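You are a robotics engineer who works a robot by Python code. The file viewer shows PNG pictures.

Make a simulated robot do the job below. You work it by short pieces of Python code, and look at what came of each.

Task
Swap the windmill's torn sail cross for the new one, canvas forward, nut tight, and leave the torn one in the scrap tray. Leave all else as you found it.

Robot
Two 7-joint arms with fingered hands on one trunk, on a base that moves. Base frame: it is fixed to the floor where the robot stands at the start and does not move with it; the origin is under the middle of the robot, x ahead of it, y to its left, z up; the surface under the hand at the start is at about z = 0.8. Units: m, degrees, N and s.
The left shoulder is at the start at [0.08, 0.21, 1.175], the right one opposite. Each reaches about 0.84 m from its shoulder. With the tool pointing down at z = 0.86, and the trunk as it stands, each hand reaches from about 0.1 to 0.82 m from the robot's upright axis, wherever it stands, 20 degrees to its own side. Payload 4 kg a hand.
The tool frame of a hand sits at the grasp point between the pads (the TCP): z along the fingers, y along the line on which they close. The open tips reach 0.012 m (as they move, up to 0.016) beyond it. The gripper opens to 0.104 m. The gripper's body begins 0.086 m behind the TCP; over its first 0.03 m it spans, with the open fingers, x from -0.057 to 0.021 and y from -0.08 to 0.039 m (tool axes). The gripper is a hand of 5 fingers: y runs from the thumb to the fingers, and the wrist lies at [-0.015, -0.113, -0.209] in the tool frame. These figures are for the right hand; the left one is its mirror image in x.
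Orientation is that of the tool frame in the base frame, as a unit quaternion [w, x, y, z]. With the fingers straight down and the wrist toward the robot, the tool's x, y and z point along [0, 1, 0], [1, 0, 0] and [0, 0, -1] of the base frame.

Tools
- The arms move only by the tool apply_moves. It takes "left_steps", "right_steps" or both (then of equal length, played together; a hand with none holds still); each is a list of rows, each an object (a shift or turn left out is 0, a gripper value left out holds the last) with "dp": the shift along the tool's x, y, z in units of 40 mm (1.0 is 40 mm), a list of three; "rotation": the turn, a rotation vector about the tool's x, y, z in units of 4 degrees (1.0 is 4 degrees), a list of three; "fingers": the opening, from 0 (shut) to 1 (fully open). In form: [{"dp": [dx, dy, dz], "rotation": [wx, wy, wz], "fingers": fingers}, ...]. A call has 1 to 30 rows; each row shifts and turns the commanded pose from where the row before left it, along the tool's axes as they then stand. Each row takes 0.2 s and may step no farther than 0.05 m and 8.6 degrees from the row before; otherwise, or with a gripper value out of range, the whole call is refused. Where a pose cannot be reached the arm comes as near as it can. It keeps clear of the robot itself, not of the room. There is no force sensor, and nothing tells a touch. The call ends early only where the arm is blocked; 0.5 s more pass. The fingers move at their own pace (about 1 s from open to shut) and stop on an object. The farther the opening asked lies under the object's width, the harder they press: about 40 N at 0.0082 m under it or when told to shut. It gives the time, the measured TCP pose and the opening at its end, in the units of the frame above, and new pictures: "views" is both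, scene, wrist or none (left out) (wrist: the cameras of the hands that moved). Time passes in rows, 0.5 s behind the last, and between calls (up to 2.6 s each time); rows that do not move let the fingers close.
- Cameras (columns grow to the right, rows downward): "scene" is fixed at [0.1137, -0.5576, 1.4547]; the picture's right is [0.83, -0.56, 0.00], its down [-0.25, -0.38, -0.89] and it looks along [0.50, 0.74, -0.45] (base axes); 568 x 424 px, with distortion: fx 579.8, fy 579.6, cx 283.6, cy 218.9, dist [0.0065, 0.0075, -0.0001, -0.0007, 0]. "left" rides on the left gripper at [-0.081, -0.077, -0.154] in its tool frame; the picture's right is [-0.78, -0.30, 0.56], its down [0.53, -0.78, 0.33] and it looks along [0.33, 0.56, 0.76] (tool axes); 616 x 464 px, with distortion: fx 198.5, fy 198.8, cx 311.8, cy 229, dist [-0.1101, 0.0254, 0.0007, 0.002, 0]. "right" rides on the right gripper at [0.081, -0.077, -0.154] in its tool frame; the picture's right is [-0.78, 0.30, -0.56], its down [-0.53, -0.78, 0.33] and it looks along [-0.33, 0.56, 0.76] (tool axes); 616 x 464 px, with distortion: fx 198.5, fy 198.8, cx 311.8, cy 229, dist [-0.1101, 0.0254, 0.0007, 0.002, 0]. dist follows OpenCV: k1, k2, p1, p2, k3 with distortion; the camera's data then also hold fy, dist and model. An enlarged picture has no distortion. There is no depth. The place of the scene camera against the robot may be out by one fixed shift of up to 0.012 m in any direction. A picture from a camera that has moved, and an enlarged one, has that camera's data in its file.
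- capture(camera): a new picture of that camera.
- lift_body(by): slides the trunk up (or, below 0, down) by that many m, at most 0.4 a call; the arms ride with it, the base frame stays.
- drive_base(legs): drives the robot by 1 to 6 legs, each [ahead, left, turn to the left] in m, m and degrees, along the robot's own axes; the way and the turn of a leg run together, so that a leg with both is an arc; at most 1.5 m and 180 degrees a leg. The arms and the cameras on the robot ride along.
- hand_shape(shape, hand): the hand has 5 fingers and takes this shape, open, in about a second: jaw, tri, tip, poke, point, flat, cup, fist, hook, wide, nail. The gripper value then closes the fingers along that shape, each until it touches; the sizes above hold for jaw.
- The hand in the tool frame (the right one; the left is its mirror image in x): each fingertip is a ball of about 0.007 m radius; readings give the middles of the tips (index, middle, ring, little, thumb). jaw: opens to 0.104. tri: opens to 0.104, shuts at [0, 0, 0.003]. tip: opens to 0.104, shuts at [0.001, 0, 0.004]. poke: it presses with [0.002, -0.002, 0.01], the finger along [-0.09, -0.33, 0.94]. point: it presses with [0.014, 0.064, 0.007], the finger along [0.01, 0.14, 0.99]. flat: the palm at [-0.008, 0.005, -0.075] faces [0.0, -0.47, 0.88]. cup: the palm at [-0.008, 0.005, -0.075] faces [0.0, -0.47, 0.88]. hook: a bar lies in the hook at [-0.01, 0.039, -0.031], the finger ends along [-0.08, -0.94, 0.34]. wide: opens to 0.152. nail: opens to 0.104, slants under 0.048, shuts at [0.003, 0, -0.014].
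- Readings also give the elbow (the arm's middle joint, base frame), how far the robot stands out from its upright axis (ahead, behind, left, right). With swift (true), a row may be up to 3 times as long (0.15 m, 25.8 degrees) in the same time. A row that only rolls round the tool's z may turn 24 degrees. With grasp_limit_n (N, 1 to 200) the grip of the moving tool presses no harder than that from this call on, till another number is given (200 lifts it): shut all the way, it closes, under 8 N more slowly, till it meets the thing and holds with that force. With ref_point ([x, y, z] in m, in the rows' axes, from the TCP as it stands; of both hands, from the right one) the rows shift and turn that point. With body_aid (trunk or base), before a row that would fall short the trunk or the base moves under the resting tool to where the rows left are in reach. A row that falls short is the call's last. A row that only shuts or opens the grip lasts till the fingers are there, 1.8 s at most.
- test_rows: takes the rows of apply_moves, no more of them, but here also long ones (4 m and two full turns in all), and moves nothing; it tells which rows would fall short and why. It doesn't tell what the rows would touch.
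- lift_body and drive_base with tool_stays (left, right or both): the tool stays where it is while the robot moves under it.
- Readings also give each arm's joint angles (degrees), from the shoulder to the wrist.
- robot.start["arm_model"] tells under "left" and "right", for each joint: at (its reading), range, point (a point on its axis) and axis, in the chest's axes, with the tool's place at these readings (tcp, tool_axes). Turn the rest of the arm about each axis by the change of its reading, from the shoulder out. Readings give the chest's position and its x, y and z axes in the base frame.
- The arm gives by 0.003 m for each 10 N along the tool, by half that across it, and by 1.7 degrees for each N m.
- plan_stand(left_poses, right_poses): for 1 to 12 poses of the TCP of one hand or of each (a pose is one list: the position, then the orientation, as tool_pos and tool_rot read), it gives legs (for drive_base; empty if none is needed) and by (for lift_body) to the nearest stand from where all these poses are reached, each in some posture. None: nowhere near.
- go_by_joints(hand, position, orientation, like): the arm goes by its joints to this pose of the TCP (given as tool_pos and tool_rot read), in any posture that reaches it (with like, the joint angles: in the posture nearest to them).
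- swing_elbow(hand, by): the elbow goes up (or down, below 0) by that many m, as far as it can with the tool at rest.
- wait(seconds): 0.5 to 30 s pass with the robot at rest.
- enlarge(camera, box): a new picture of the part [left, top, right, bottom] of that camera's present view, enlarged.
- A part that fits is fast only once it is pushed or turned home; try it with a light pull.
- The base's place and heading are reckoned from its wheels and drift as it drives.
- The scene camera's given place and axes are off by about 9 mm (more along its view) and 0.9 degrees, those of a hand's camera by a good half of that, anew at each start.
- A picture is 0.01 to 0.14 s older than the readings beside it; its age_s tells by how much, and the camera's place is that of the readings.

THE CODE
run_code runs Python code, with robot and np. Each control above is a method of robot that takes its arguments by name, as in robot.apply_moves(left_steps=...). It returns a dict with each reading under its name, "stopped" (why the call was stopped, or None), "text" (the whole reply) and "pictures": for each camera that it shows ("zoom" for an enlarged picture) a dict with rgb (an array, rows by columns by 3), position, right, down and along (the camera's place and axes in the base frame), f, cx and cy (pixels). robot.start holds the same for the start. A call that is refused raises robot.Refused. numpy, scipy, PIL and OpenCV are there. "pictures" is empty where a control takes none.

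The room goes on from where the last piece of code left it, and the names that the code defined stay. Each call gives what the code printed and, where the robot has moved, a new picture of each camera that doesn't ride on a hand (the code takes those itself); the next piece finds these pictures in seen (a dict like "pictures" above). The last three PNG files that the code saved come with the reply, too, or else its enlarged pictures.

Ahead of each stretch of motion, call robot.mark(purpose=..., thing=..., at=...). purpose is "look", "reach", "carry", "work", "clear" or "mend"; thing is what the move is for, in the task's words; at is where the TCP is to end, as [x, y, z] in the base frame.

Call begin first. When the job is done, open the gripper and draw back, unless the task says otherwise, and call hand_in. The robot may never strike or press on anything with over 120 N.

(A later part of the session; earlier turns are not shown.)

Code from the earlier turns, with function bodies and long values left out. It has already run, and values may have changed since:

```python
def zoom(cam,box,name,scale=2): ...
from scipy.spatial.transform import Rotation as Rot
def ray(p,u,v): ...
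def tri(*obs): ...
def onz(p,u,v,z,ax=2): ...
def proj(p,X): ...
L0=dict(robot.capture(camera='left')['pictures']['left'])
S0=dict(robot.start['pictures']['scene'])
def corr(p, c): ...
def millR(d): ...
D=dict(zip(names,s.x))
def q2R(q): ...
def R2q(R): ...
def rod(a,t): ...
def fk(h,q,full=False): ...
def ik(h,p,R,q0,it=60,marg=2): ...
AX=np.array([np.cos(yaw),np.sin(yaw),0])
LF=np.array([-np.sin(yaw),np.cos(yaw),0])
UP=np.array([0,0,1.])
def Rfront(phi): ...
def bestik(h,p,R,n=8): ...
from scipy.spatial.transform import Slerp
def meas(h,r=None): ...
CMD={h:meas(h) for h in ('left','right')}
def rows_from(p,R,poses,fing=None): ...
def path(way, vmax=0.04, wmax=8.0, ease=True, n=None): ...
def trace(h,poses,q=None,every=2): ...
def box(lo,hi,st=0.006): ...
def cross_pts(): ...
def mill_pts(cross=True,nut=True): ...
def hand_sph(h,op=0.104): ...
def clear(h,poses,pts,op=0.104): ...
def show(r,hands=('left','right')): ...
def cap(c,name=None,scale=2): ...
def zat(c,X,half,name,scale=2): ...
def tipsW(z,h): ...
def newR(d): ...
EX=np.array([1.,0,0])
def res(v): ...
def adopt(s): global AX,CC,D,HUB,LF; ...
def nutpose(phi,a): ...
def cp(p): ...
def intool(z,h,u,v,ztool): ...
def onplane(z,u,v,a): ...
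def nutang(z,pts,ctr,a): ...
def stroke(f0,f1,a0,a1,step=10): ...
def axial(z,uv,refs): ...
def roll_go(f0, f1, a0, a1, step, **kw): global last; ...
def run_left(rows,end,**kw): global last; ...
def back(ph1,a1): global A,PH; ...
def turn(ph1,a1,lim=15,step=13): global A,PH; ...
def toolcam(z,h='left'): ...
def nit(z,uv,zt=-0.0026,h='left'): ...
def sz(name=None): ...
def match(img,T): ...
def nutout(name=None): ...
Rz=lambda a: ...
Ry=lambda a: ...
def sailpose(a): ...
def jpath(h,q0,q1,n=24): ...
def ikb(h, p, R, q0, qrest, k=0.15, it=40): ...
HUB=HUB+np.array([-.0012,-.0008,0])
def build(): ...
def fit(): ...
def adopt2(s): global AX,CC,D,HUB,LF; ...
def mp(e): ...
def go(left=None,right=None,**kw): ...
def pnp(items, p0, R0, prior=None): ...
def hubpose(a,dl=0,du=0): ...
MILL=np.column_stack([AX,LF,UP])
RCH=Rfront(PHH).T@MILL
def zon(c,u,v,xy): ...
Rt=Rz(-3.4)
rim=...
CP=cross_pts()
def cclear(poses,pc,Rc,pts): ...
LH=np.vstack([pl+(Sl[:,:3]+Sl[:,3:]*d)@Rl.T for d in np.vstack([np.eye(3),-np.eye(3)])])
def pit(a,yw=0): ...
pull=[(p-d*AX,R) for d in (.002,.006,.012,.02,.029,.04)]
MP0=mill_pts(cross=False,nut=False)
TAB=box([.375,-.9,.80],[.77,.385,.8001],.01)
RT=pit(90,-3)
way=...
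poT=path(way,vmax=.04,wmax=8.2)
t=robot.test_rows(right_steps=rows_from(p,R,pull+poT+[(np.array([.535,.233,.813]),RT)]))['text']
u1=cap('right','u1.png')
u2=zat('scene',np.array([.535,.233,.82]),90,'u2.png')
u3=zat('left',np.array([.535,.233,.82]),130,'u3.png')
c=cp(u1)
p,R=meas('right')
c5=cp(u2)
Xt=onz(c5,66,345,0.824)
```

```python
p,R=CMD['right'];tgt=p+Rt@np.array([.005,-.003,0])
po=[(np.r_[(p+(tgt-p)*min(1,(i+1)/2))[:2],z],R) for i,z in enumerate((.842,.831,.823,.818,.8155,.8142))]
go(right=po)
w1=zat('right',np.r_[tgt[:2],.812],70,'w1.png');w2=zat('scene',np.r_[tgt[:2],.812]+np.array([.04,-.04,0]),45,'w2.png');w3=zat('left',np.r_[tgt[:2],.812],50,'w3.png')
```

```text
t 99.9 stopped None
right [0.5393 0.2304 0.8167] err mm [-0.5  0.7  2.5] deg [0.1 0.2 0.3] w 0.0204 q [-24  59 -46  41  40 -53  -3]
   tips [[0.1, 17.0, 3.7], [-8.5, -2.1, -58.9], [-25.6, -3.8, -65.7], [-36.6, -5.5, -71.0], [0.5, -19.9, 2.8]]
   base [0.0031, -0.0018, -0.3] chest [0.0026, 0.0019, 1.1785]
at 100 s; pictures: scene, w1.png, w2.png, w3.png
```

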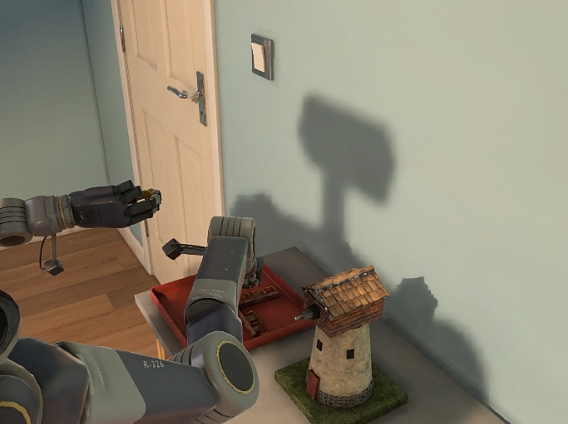

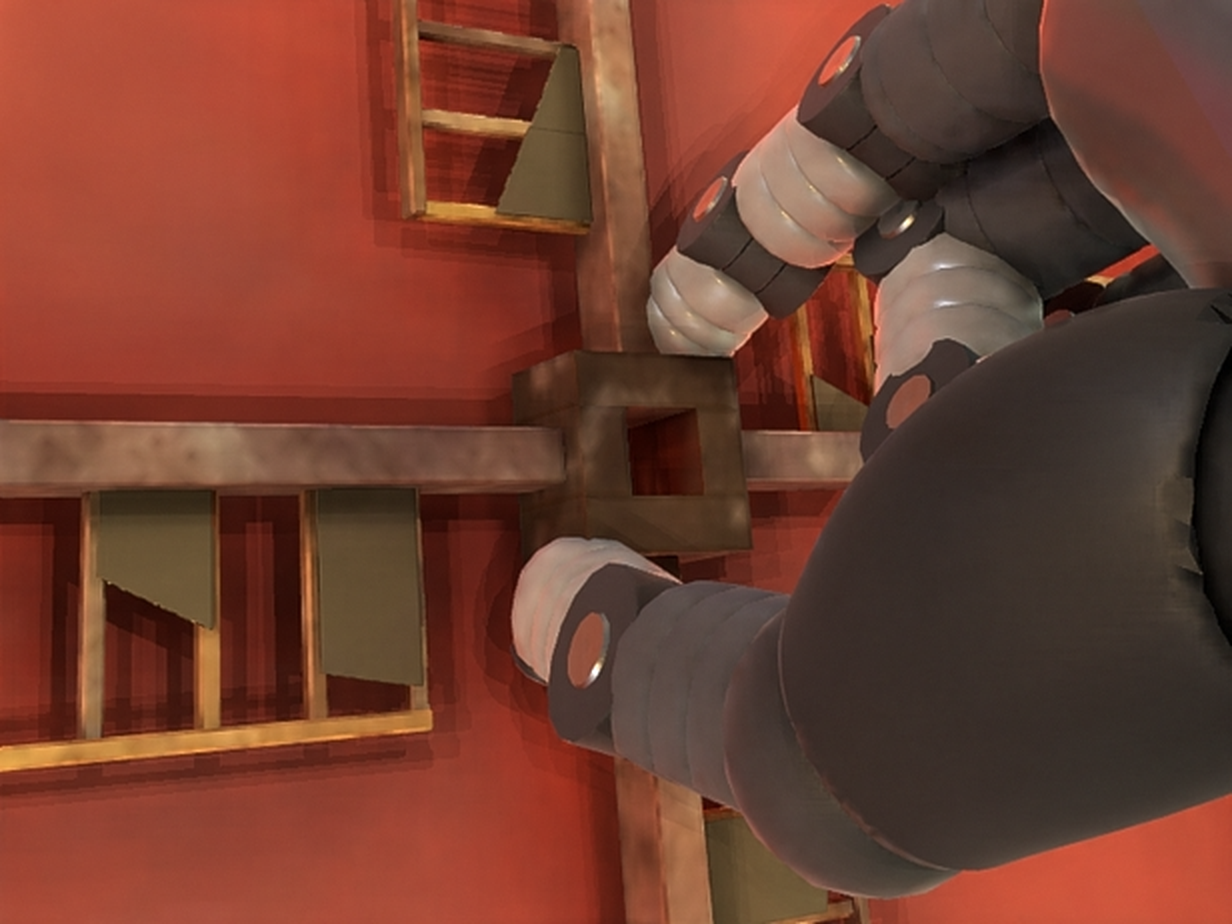

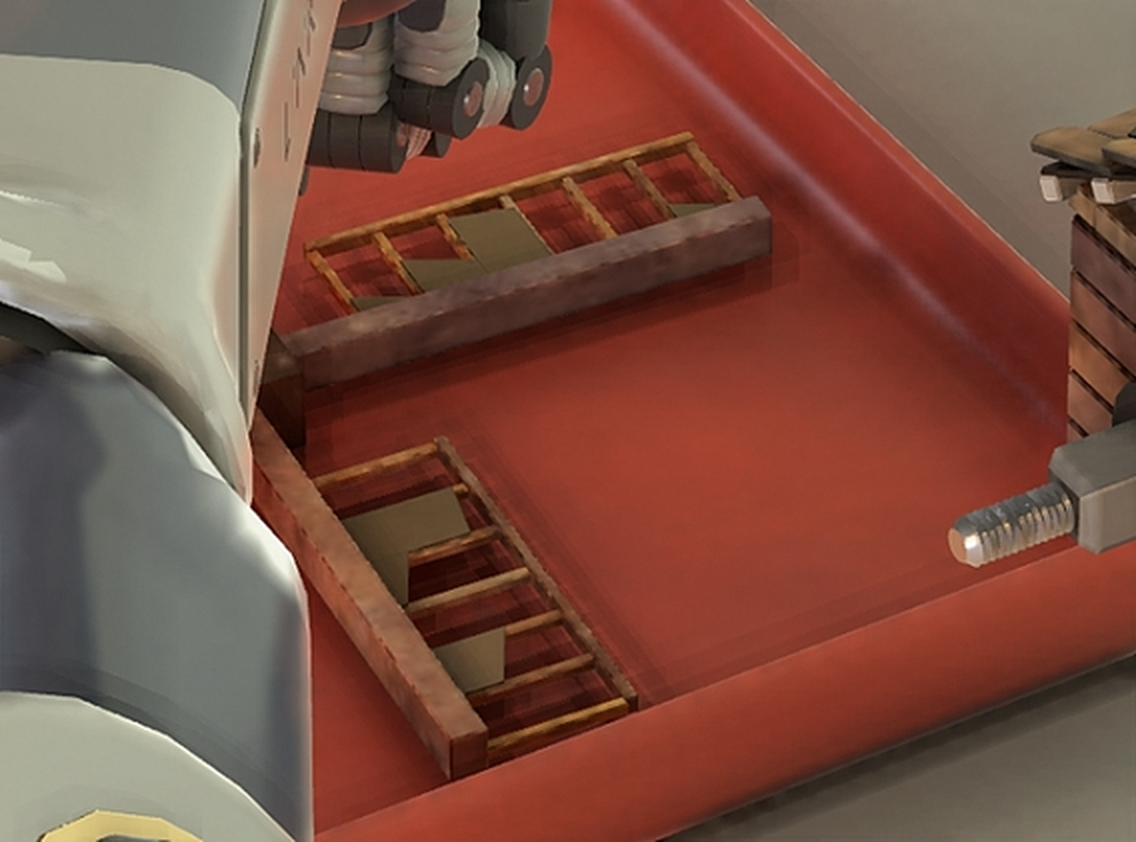

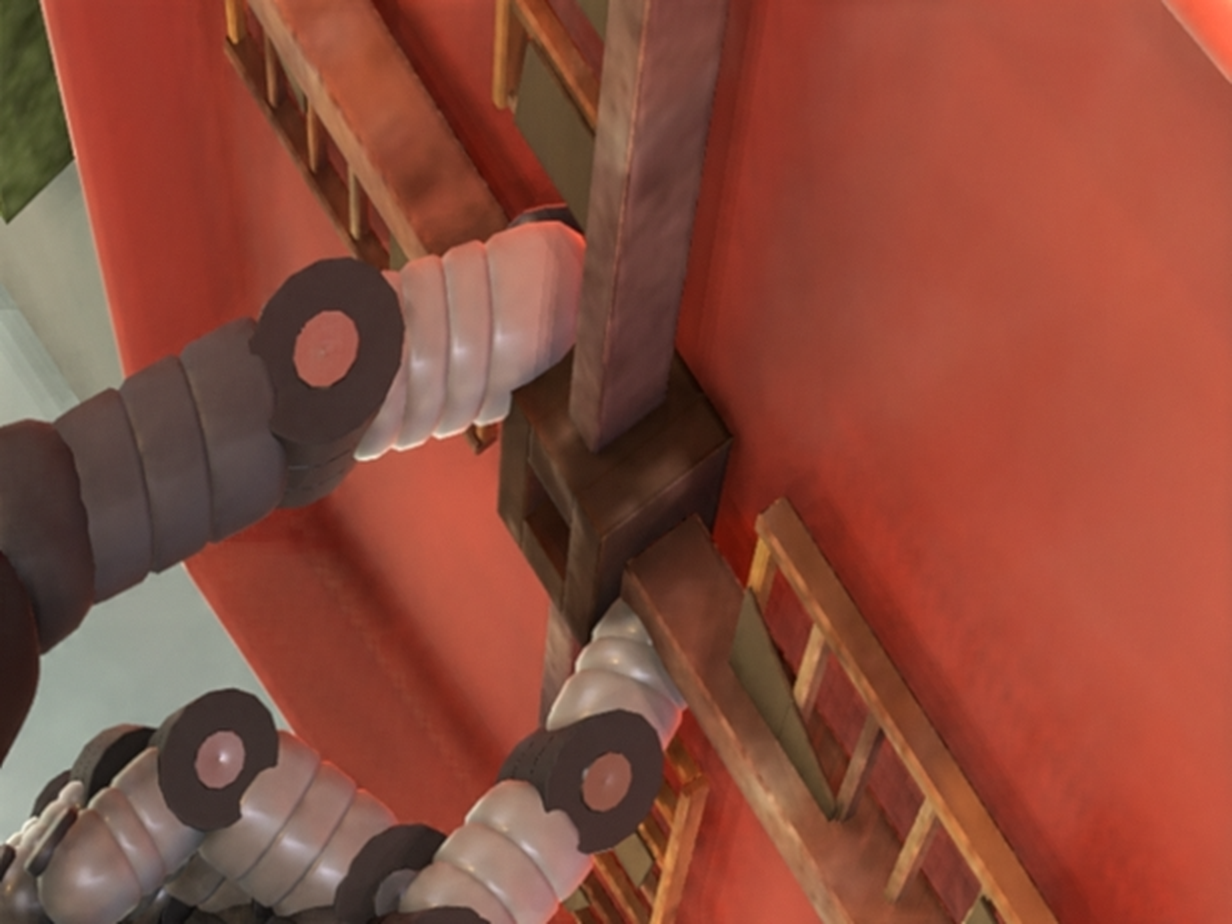

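```python
p,R=CMD['right']
NH=np.array([D['nx'],D['ny'],D['nz']]);RN=newR(D)@rod(EX,np.pi/2);RG=RN@RCH.T;print(RG,np.degrees(np.arctan2(RG[1,1],RG[0,1])))
sl=Slerp([0,1],Rot.from_matrix([R,RG]))
up=[(p+np.array([0,0,z]),R) for z in (0,.003,.010,.022)]
way=[up[-1],(p+np.array([-.012,-.012,.06]),R),(np.array([.445,.11,.935]),sl(.2).as_matrix()),(np.array([.405,-.04,.95]),sl(.45).as_matrix()),(np.array([.45,-.21,.935]),sl(.75).as_matrix()),(NH+np.array([-.012,.012,.065]),RG),(NH+np.array([0,0,.035]),RG)]
po=path(way,vmax=.048,wmax=8.2);print(len(po));trace('right',up+po,every=3)
NEWP=NH+CP@RN.T
print('hand-mill',clear('right',po,MP0,0.045),'\nrim',clear('right',po,rim,0.045),'\nleft',clear('right',po,LH,0.045),'\nnew',clear('right',po,NEWP,0.045))
t=robot.test_rows(right_steps=rows_from(p,R,up+po+[(NH-np.array([0,0,.003]),RG)]))['text'];print(t[:200])
```

```text
[[-0.2329  0.9725  0.    ]
 [ 0.9725  0.2329  0.    ]
 [-0.     -0.     -1.    ]] 13.470447440220154
17
0 [0.54  0.23  0.814] [-25  59 -46  40  40 -52  -4] elb [ 0.31 -0.12  1.01] wr [0.49 0.13 1.02] e 0.0001
3 [0.54  0.23  0.836] [-24  60 -46  42  40 -55  -2] elb [ 0.32 -0.12  1.02] wr [0.49 0.13 1.05] e 0.0002
6 [0.492 0.179 0.909] [-13  55 -48  72  34 -74  11] elb [ 0.32 -0.17  1.  ] wr [0.43 0.08 1.12] e 0.0
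9 [0.425 0.059 0.943] [  5  43 -50 106  29 -94  18] elb [ 0.27 -0.24  0.95] wr [ 0.35 -0.03  1.15] e 0.0
12 [ 0.409 -0.081  0.949] [  29   32  -48  123   31 -103    8] elb [ 0.2  -0.29  0.92] wr [ 0.32 -0.16  1.16] e 0.0
15 [ 0.453 -0.216  0.934] [  47   31  -40  116   36 -100   -9] elb [ 0.17 -0.32  0.91] wr [ 0.35 -0.28  1.14] e 0.0
18 [ 0.538 -0.328  0.912] [ 49  41 -34  90  39 -88 -18] elb [ 0.19 -0.35  0.94] wr [ 0.43 -0.37  1.12] e 0.0
20 [ 0.565 -0.355  0.874] [ 48  41 -34  80  38 -80 -23] elb [ 0.2  -0.35  0.94] wr [ 0.46 -0.4   1.08] e 0.0
hand-mill [69, 79, 86, 77, 66, 51, 36, 22, 39, 55, 66, 96, 132, 165, 170, 175, 177] 
rim [68, 77, 78, 89, 98, 110, 135, 169, 206, 245, 284, 324, 360, 394, 425, 431, 427] 
left [86, 100, 127, 152, 185, 226, 271, 319, 365, 401, 436, 471, 504, 536, 566, 587, 592] 
new [407, 411, 406, 398, 374, 344, 306, 265, 222, 180, 139, 104, 85, 77, 62, 42, 27]
every row is in reach
right fingertips at the last pose, as now bent (base frame): [[0.583, -0.352, 0.833], [0.567, -0.365, 0.896], [0.569, -0.381, 0.903], [0.571, -0.393, 0.908], [0.548, -0.36, 0.834
at 100 s; pictures: scene
```

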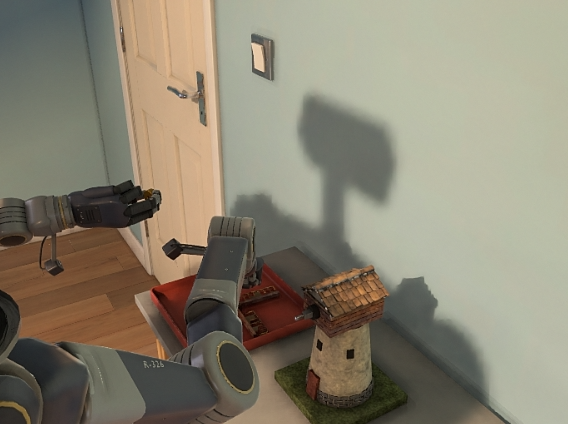

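```python
way=[up[-1],(p+np.array([-.014,-.010,.06]),R),(np.array([.425,.115,.935]),sl(.2).as_matrix()),(np.array([.385,-.04,.945]),sl(.45).as_matrix()),(np.array([.44,-.21,.935]),sl(.75).as_matrix()),(NH+np.array([-.012,.012,.065]),RG),(NH+np.array([0,0,.035]),RG)]
po=path(way,vmax=.048,wmax=8.2);print('hand-mill',clear('right',po,MP0,0.045))
t=robot.test_rows(right_steps=rows_from(p,R,up+po))['text'];print(t[:20])
if t.startswith('every'):
    robot.mark(purpose='clear',thing='torn sail cross',at=up[-1][0].tolist())
    go(right=up,rf=[0.42,None,None,None],quiet=True)
    x0_=zat('left',np.r_[tgt[:2],.812],110,'x0.png')
    robot.mark(purpose='reach',thing='new sail cross',at=(NH-np.array([0,0,.003])).tolist())
    go(right=po)
    x1=zat('right',NH,130,'x1.png');x2=zat('right',NH-np.array([0,0,.008]),50,'x2.png')
```

```text
hand-mill [69, 81, 95, 93, 87, 77, 65, 40, 44, 62, 72, 81, 107, 139, 167, 170, 175, 177]
every row is in reac
t 106.1 stopped None
right [ 0.5671 -0.3581  0.8744] err mm [ 2.5 -2.8  0.7] deg [-0.3  0.1  0.6] w 0.0438 q [ 49  42 -35  80  39 -80 -23]
   tips [[-0.3, 28.9, 3.9], [-9.1, -4.0, -47.3], [-25.5, -7.0, -55.8], [-36.1, -8.1, -61.9], [-0.5, -29.8, 3.4]]
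   base [0.0031, -0.0018, -0.3] chest [0.001, 0.0007, 1.1788]
at 106 s; pictures: scene, x0.png, x1.png, x2.png
```

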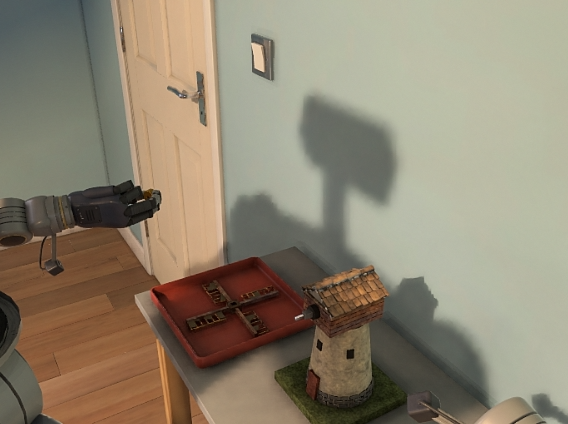

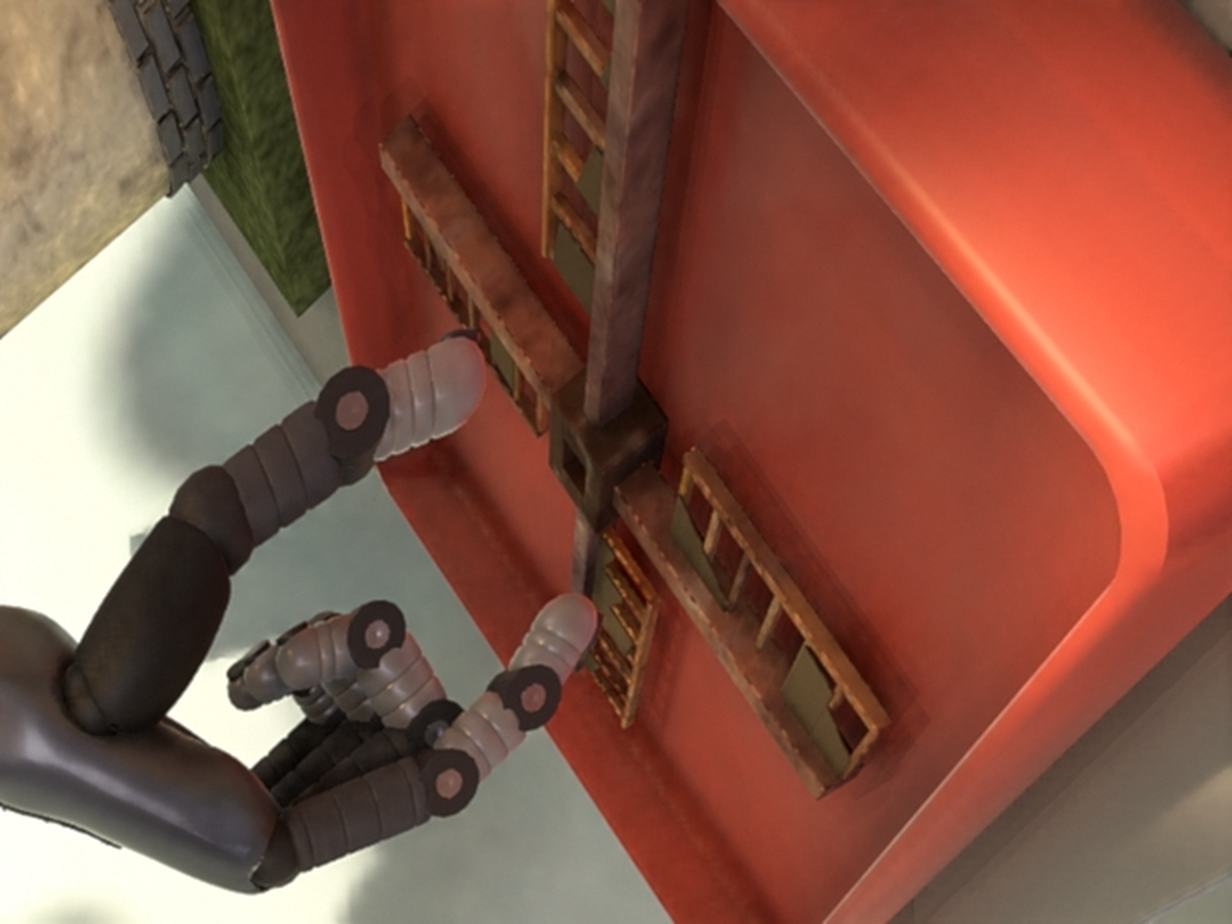

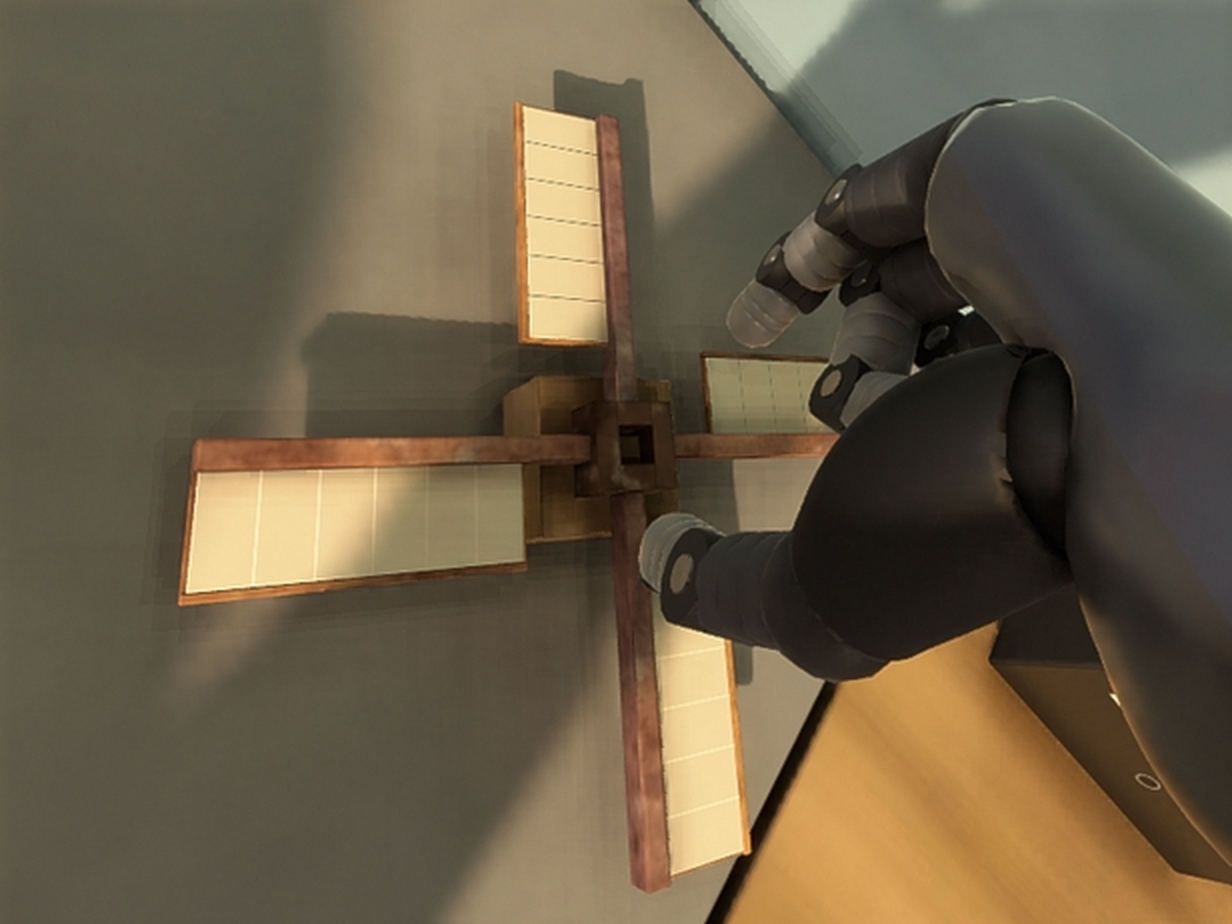

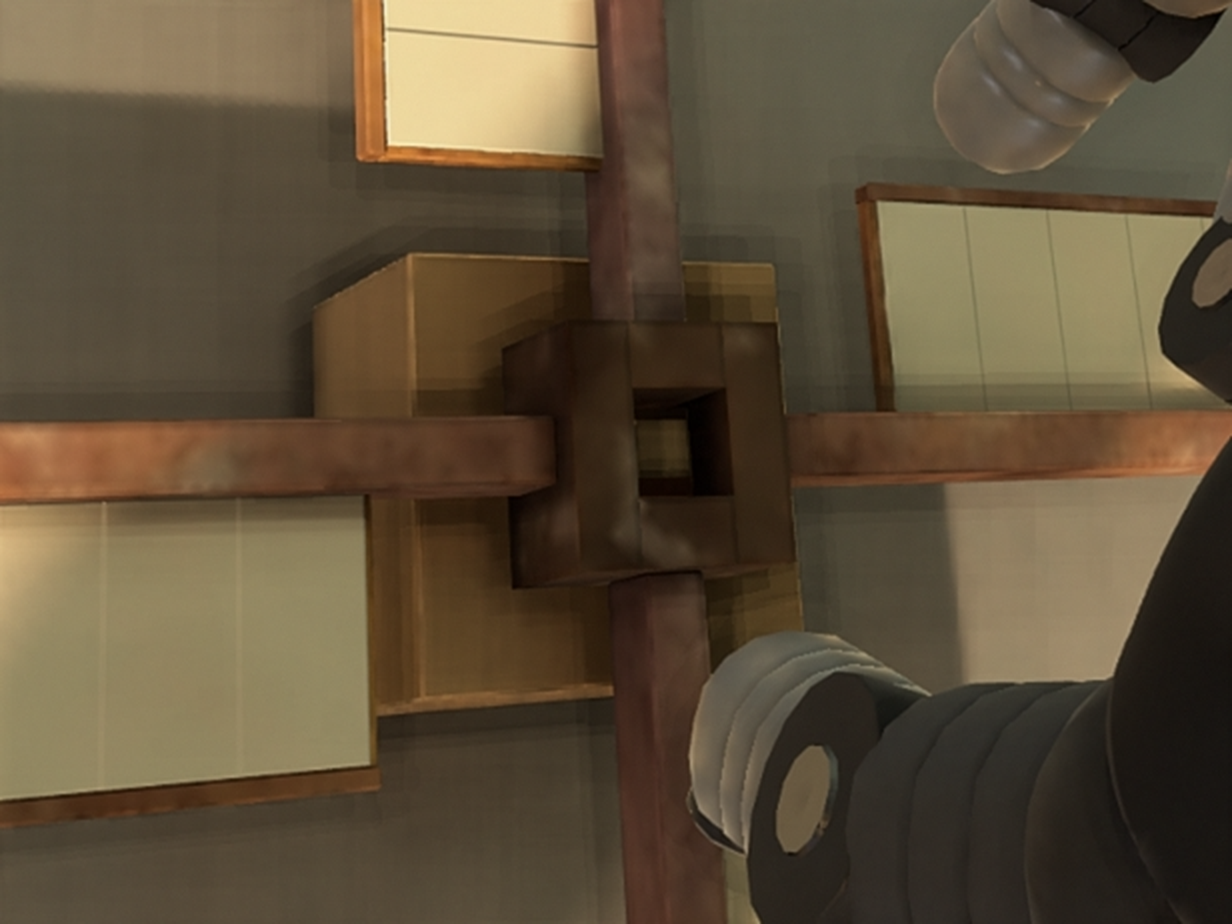

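```python
ta,tb=toolcam(x1,'right'),toolcam(x2,'right')
items=[(ta,515,101,'la,R,-lw'),(ta,617,118,'sf,R,w'),(ta,178,604,'la,-lw,-R'),(ta,196,439,'sf,w,-R'),(ta,751,853,'la,-R,lw'),(ta,671,884,'sf,-R,w'),
(tb,567,322,'0,h,-h'),(tb,778,322,'0,h,h'),(tb,795,561,'0,-h,h'),(tb,582,572,'0,-h,-h'),(tb,513,589,'t,-h,-h'),(tb,501,349,'t,h,-h'),(tb,632,389,'0,ho,-ho'),(tb,726,388,'0,ho,ho'),(tb,735,494,'0,-ho,ho'),(tb,639,495,'0,-ho,-ho'),(tb,860,187,'la,lw,s0'),(tb,360,160,'la,s0,-lw'),(tb,380,789,'la,-lw,-s0')]
pc,Rc=pnp(items,np.array([0,0,.035]),RCH)
p,R=meas('right');print('world',p+R@pc,NH,'pred in tool',R.T@(NH-p)*1000)
```

```text
pos mm [ 3.7 -1.8 33.9] rot deg [0.3 0.2 0.5] sd [0.2 0.2 0.4] [0.4 0.5 0.1] res [1.4 0.  0.6 0.8 0.6 1.7 0.8 0.6 0.6 0.4 0.4 0.2 0.5 0.2 0.4 0.9 0.4 1.4 0.7]
world [ 0.5643 -0.3551  0.8405] [ 0.5646 -0.3553  0.8387] pred in tool [ 3.5222 -1.5817 35.6591]
at 106 s; pictures: none, as the robot has not moved
```

```python
p,R=CMD['right'];R2=R@rod(np.array([0,0,1.]),np.radians(.5))
po=[(p+R@np.array([.0036*f,-.0012*f,z]),R2) for f,z in ((.5,.006),(1,.016),(1,.026),(1,.033),(1,.0365))]
go(right=po)
y1=zat('right',NH,70,'y1.png')
```

```text
t 107.4 stopped None
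right [ 0.5657 -0.3544  0.839 ] err mm [ 3.1 -2.3  1.8] deg [-0.3  0.1  0.6] w 0.0438 q [ 49  38 -36  78  37 -75 -24]
   tips [[-0.3, 28.9, 3.9], [-9.1, -4.0, -47.3], [-25.5, -7.0, -55.8], [-36.1, -8.1, -61.9], [-0.5, -29.8, 3.4]]
   base [0.0031, -0.0018, -0.3] chest [0.001, 0.0006, 1.1788]
at 107 s; pictures: scene, y1.png
```

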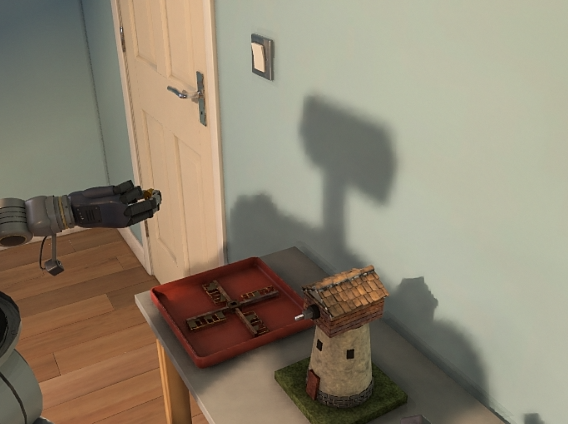

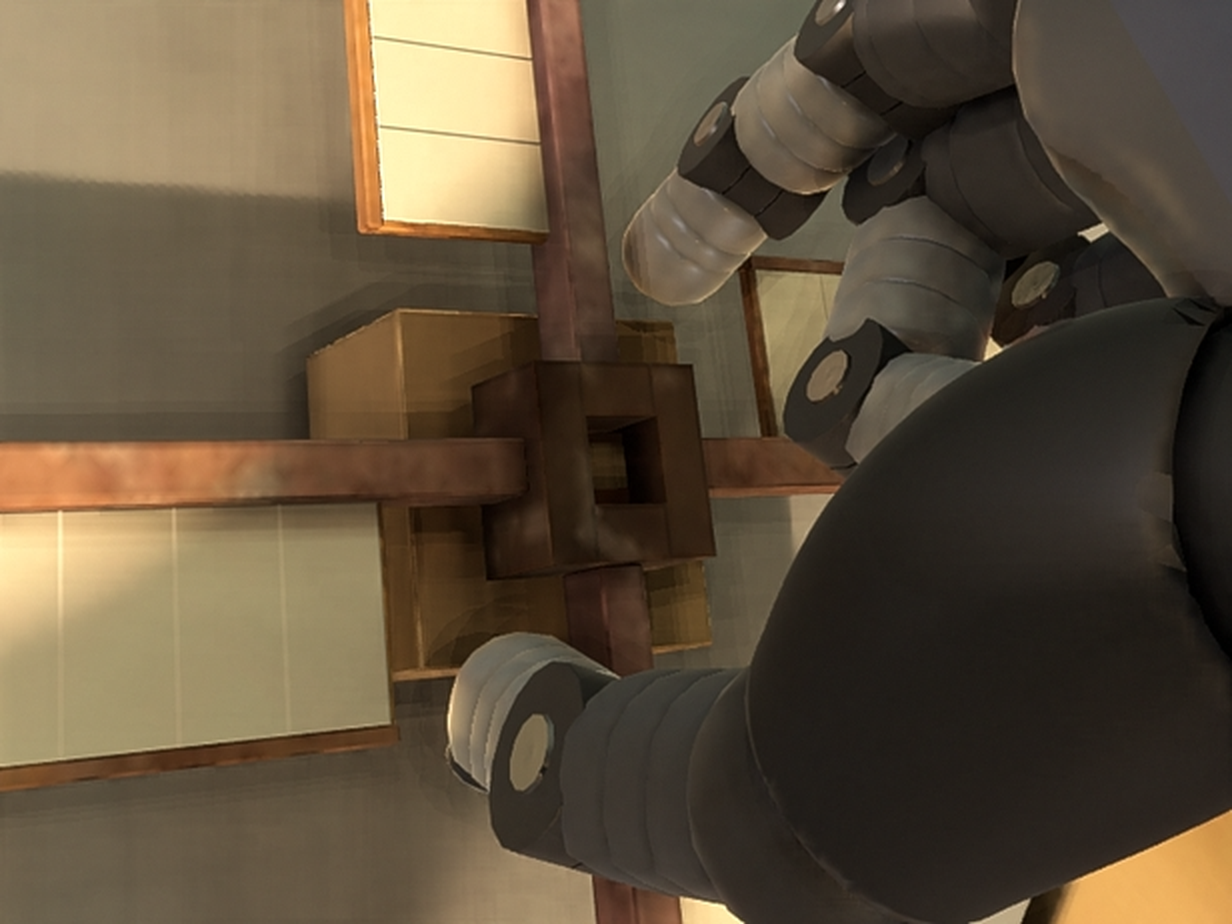

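```python
tb=toolcam(y1,'right')
pc,Rc=pnp([(tb,536,360,'0,h,-h'),(tb,693,365,'0,h,h'),(tb,716,556,'0,-h,h'),(tb,555,567,'0,-h,-h'),(tb,486,580,'t,-h,-h'),(tb,471,385,'t,h,-h'),(tb,586,416,'0,ho,-ho'),(tb,657,417,'0,ho,ho'),(tb,666,503,'0,-ho,ho'),(tb,594,504,'0,-ho,-ho'),(tb,742,257,'la,lw,s0'),(tb,361,233,'la,s0,-lw'),(tb,399,742,'la,-lw,-s0')],np.array([0,0,-.002]),RCH)
p,R=CMD['right']
if abs(pc[0])<.0018 and abs(pc[1])<.002 and -.0045<pc[2]<-.0005:
    go(right=[(p,R)],rf=0.0,grasp_limit_n=12)
    y2=zat('right',NH,70,'y2.png')
```

```text
pos mm [-0.4 -1.4 -1.5] rot deg [-0.3  0.5 -0.3] sd [0.5 0.4 0.9] [0.7 0.8 0.4] res [0.8 0.4 0.3 0.8 0.6 0.8 0.1 0.4 0.3 0.6 0.2 1.9 0.7]
t 109.1 stopped None
right [ 0.5656 -0.3544  0.8391] err mm [ 3.  -2.3  1.9] deg [-0.3  0.1  0.6] w 0.0226 q [ 49  38 -36  78  37 -75 -24]
   tips [[0.2, 19.4, 4.0], [-8.0, -3.8, -52.4], [-25.2, -6.6, -59.7], [-35.8, -6.8, -65.5], [0.0, -17.5, 3.1]]
   base [0.0031, -0.0018, -0.3] chest [0.001, 0.0006, 1.1788]
at 109 s; pictures: scene, y2.png
```

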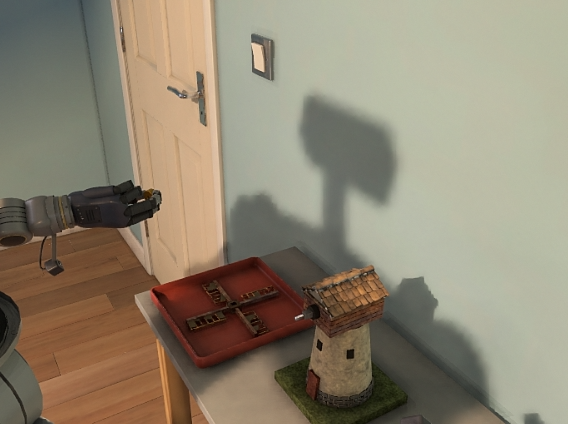

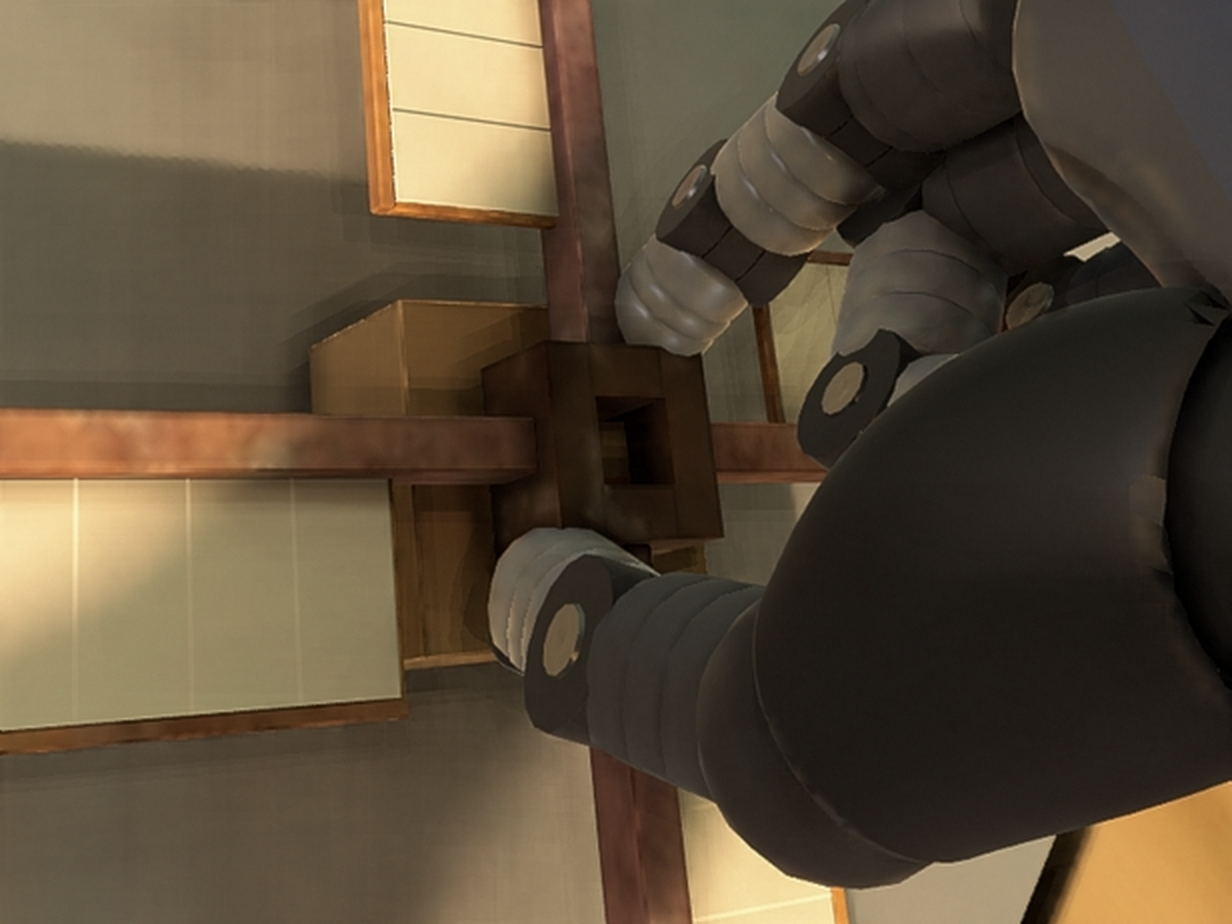

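```python
p,R=CMD['right']
robot.mark(purpose='carry',thing='new sail cross',at=(HUB+.002*AX).tolist())
go(right=[(p+np.array([0,0,z]),R) for z in (.002,.007,.015,.028)])
y3=zat('right',NH+np.array([0,0,.025]),130,'y3.png');y4=zat('right',NH+np.array([0,0,.025]),60,'y4.png')
```

```text
t 110.3 stopped None
right [ 0.5646 -0.3522  0.8653] err mm [ 2.  -0.1  0.1] deg [-0.3  0.1  0.5] w 0.0226 q [ 49  40 -36  81  38 -79 -22]
   tips [[1.2, 19.5, 3.6], [-8.5, -2.0, -57.5], [-24.9, -4.1, -66.1], [-37.4, -5.4, -69.5], [0.0, -17.5, 3.1]]
   base [0.0031, -0.0018, -0.3] chest [0.0009, 0.0006, 1.1786]
at 110 s; pictures: scene, y3.png, y4.png
```

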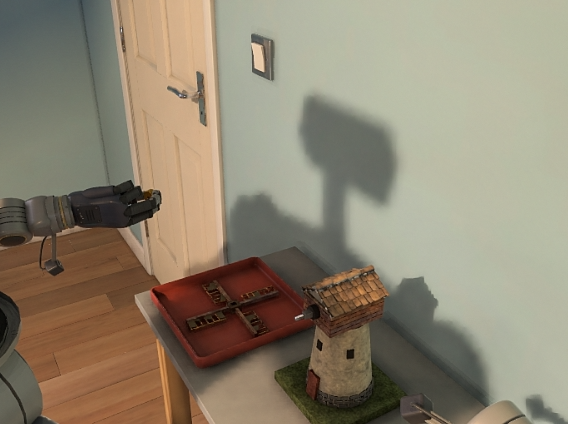

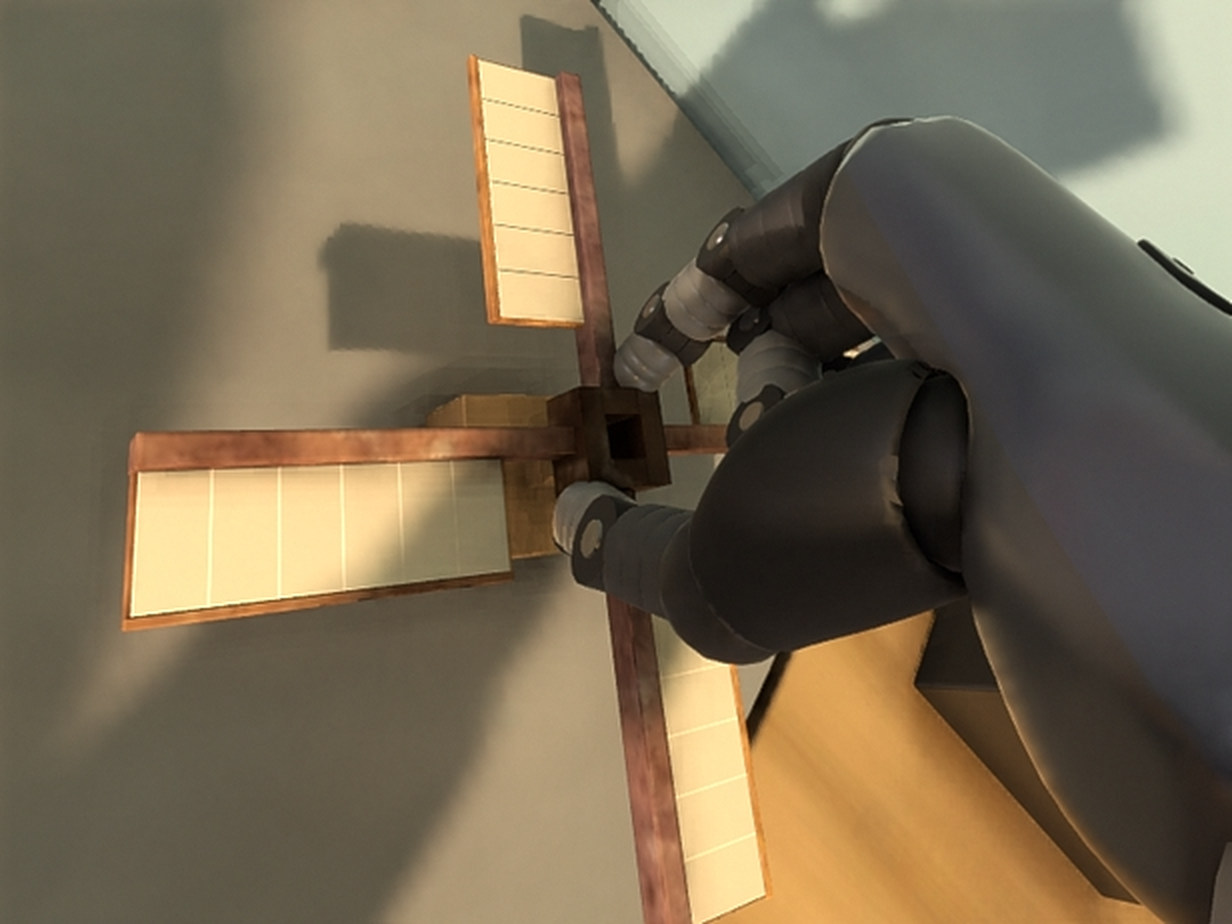

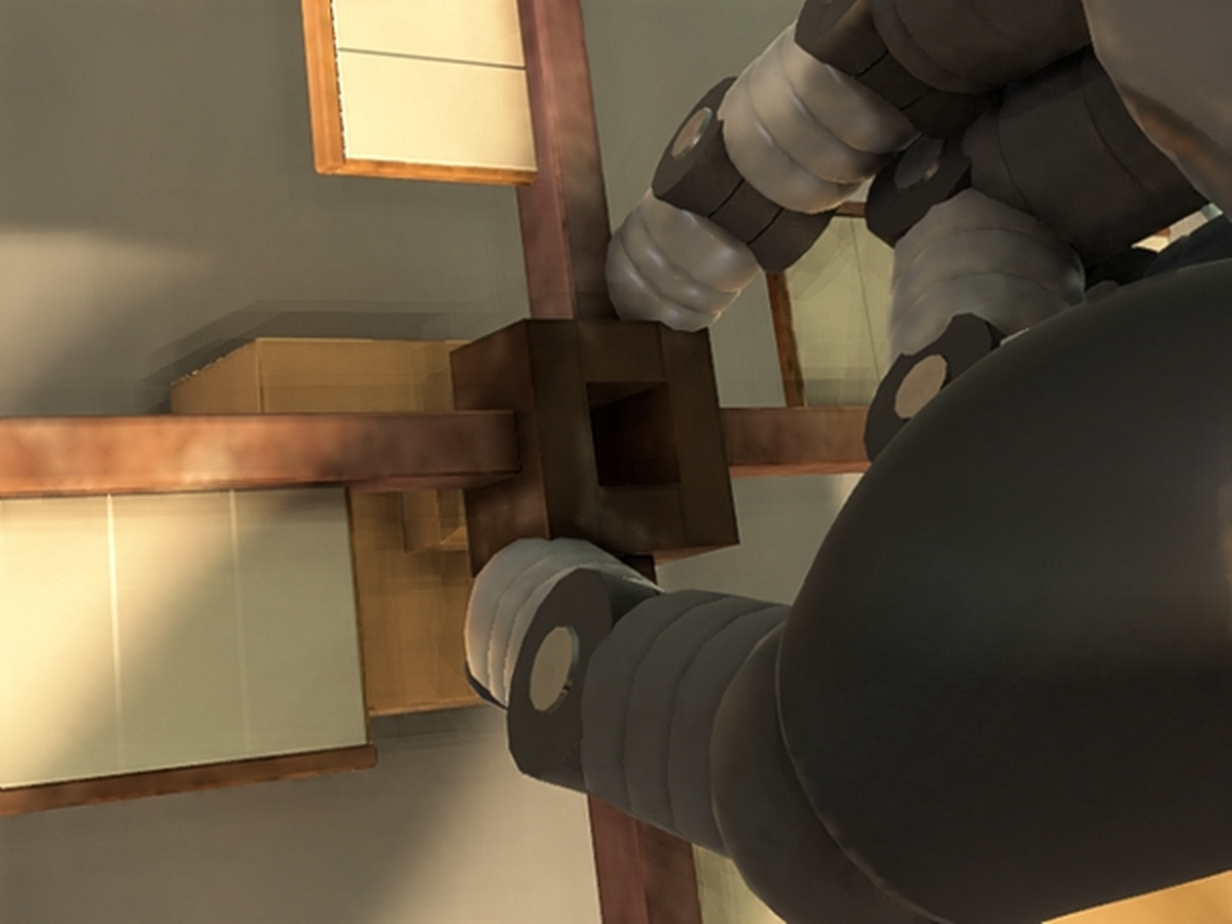

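```python
ta,tb=toolcam(y3,'right'),toolcam(y4,'right')
items=[(ta,470,54,'la,R,-lw'),(ta,579,74,'sf,R,w'),(ta,122,630,'la,-lw,-R'),(ta,134,433,'sf,w,-R'),(ta,773,892,'la,-R,lw'),
(tb,525,320,'0,h,-h'),(tb,707,324,'0,h,h'),(tb,738,543,'0,-h,h'),(tb,449,351,'t,h,-h'),(tb,585,382,'0,ho,-ho'),(tb,667,382,'0,ho,ho'),(tb,680,483,'0,-ho,ho'),(tb,597,486,'0,-ho,-ho'),(tb,320,172,'la,s0,-lw'),(tb,377,764,'la,-lw,-s0')]
PC,RC=pnp(items,np.array([0,0,-.002]),RCH)
OFFR=np.array([.001,.0005,.0008])
def crosspose(a,dl=0,du=0):
    R=MILL@RC.T;return HUB+a*AX+dl*LF+du*UP-R@PC-OFFR,R
p,R=CMD['right'];Rf=crosspose(0)[1];sl=Slerp([0,1],Rot.from_matrix([R,Rf]))
way=[(p,R),(np.array([.535,-.335,.925]),sl(.2).as_matrix()),(np.array([.465,-.235,.975]),sl(.62).as_matrix()),(np.array([.447,-.11,.977]),sl(.92).as_matrix()),crosspose(-.038)]
po=path(way,vmax=.04,wmax=8.0);print(len(po));trace('right',po,every=3)
print('cross-mill',cclear(po,PC,RC,MP0));print('cross-table',cclear(po,PC,RC,np.vstack([TAB,NH+box([-.028,-.028,-.04],[.028,.028,-.003])])));print('hand',clear('right',po,np.vstack([MP0,TAB]),0.03))
t=robot.test_rows(right_steps=rows_from(p,R,po+[crosspose(0.002)]))['text'];print(t[:20])
if t.startswith('every') and min(cclear(po,PC,RC,MP0))>7:
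    go(right=po)
    z1=zat('right',HUB-.02*AX,70,'z1.png');z3=zat('left',HUB-.015*AX,30,'z3.png');z2=zat('scene',HUB-.015*AX,45,'z2.png')
```

```text
pos mm [ 0.3  0.9 -2.1] rot deg [ 0.8  0.5 -0.9] sd [0.2 0.2 0.4] [0.6 0.7 0.2] res [1.3 0.1 0.6 1.3 1.9 0.7 1.  0.5 0.3 0.1 0.2 0.5 0.4 1.5 1.7]
15
0 [ 0.558 -0.351  0.877] [ 50  39 -37  84  38 -78 -22] elb [ 0.18 -0.35  0.94] wr [ 0.44 -0.39  1.08] e 0.0
3 [ 0.526 -0.327  0.935] [ 59  26 -38 107  37 -73 -36] elb [ 0.13 -0.32  0.9 ] wr [ 0.35 -0.36  1.1 ] e 0.0
6 [ 0.481 -0.272  0.968] [ 69   0 -41 125  43 -62 -69] elb [ 0.06 -0.2   0.88] wr [ 0.27 -0.31  1.07] e 0.0
9 [ 0.455 -0.193  0.976] [  64  -29  -33  127   69  -55 -124] elb [-0.   -0.07  0.92] wr [ 0.23 -0.25  1.  ] e 0.0
12 [ 0.451 -0.083  0.976] [  57  -39  -38  116   91  -54 -171] elb [-0.04 -0.05  0.95] wr [ 0.23 -0.17  0.94] e 0.0
14 [ 0.466 -0.038  0.974] [  62  -35  -53  112   87  -49 -172] elb [-0.02 -0.06  0.94] wr [ 0.27 -0.14  0.95] e 0.0295
cross-mill [151, 156, 151, 138, 122, 103, 82, 64, 47, 36, 27, 23, 26, 17, 13]
cross-table [28, 48, 70, 85, 92, 94, 93, 91, 87, 83, 81, 80, 80, 79, 79]
hand [65, 85, 105, 117, 129, 140, 140, 124, 109, 89, 69, 60, 31, 18, 19]
every row is in reac
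t 115.8 stopped None
right [ 0.4674 -0.035   0.9727] err mm [ 1.7  3.3 -1.3] deg [-0.1 -0.   0.4] w 0.0218 q [-77 -24  36 109  45  22 -99]
   tips [[1.2, 19.5, 3.6], [-8.5, -2.0, -57.5], [-24.9, -4.1, -66.1], [-37.4, -5.4, -69.5], [1.4, -17.1, 3.0]]
   base [0.0031, -0.0018, -0.3] chest [0.0015, 0.0018, 1.1789]
at 116 s; pictures: scene, z1.png, z3.png, z2.png
```

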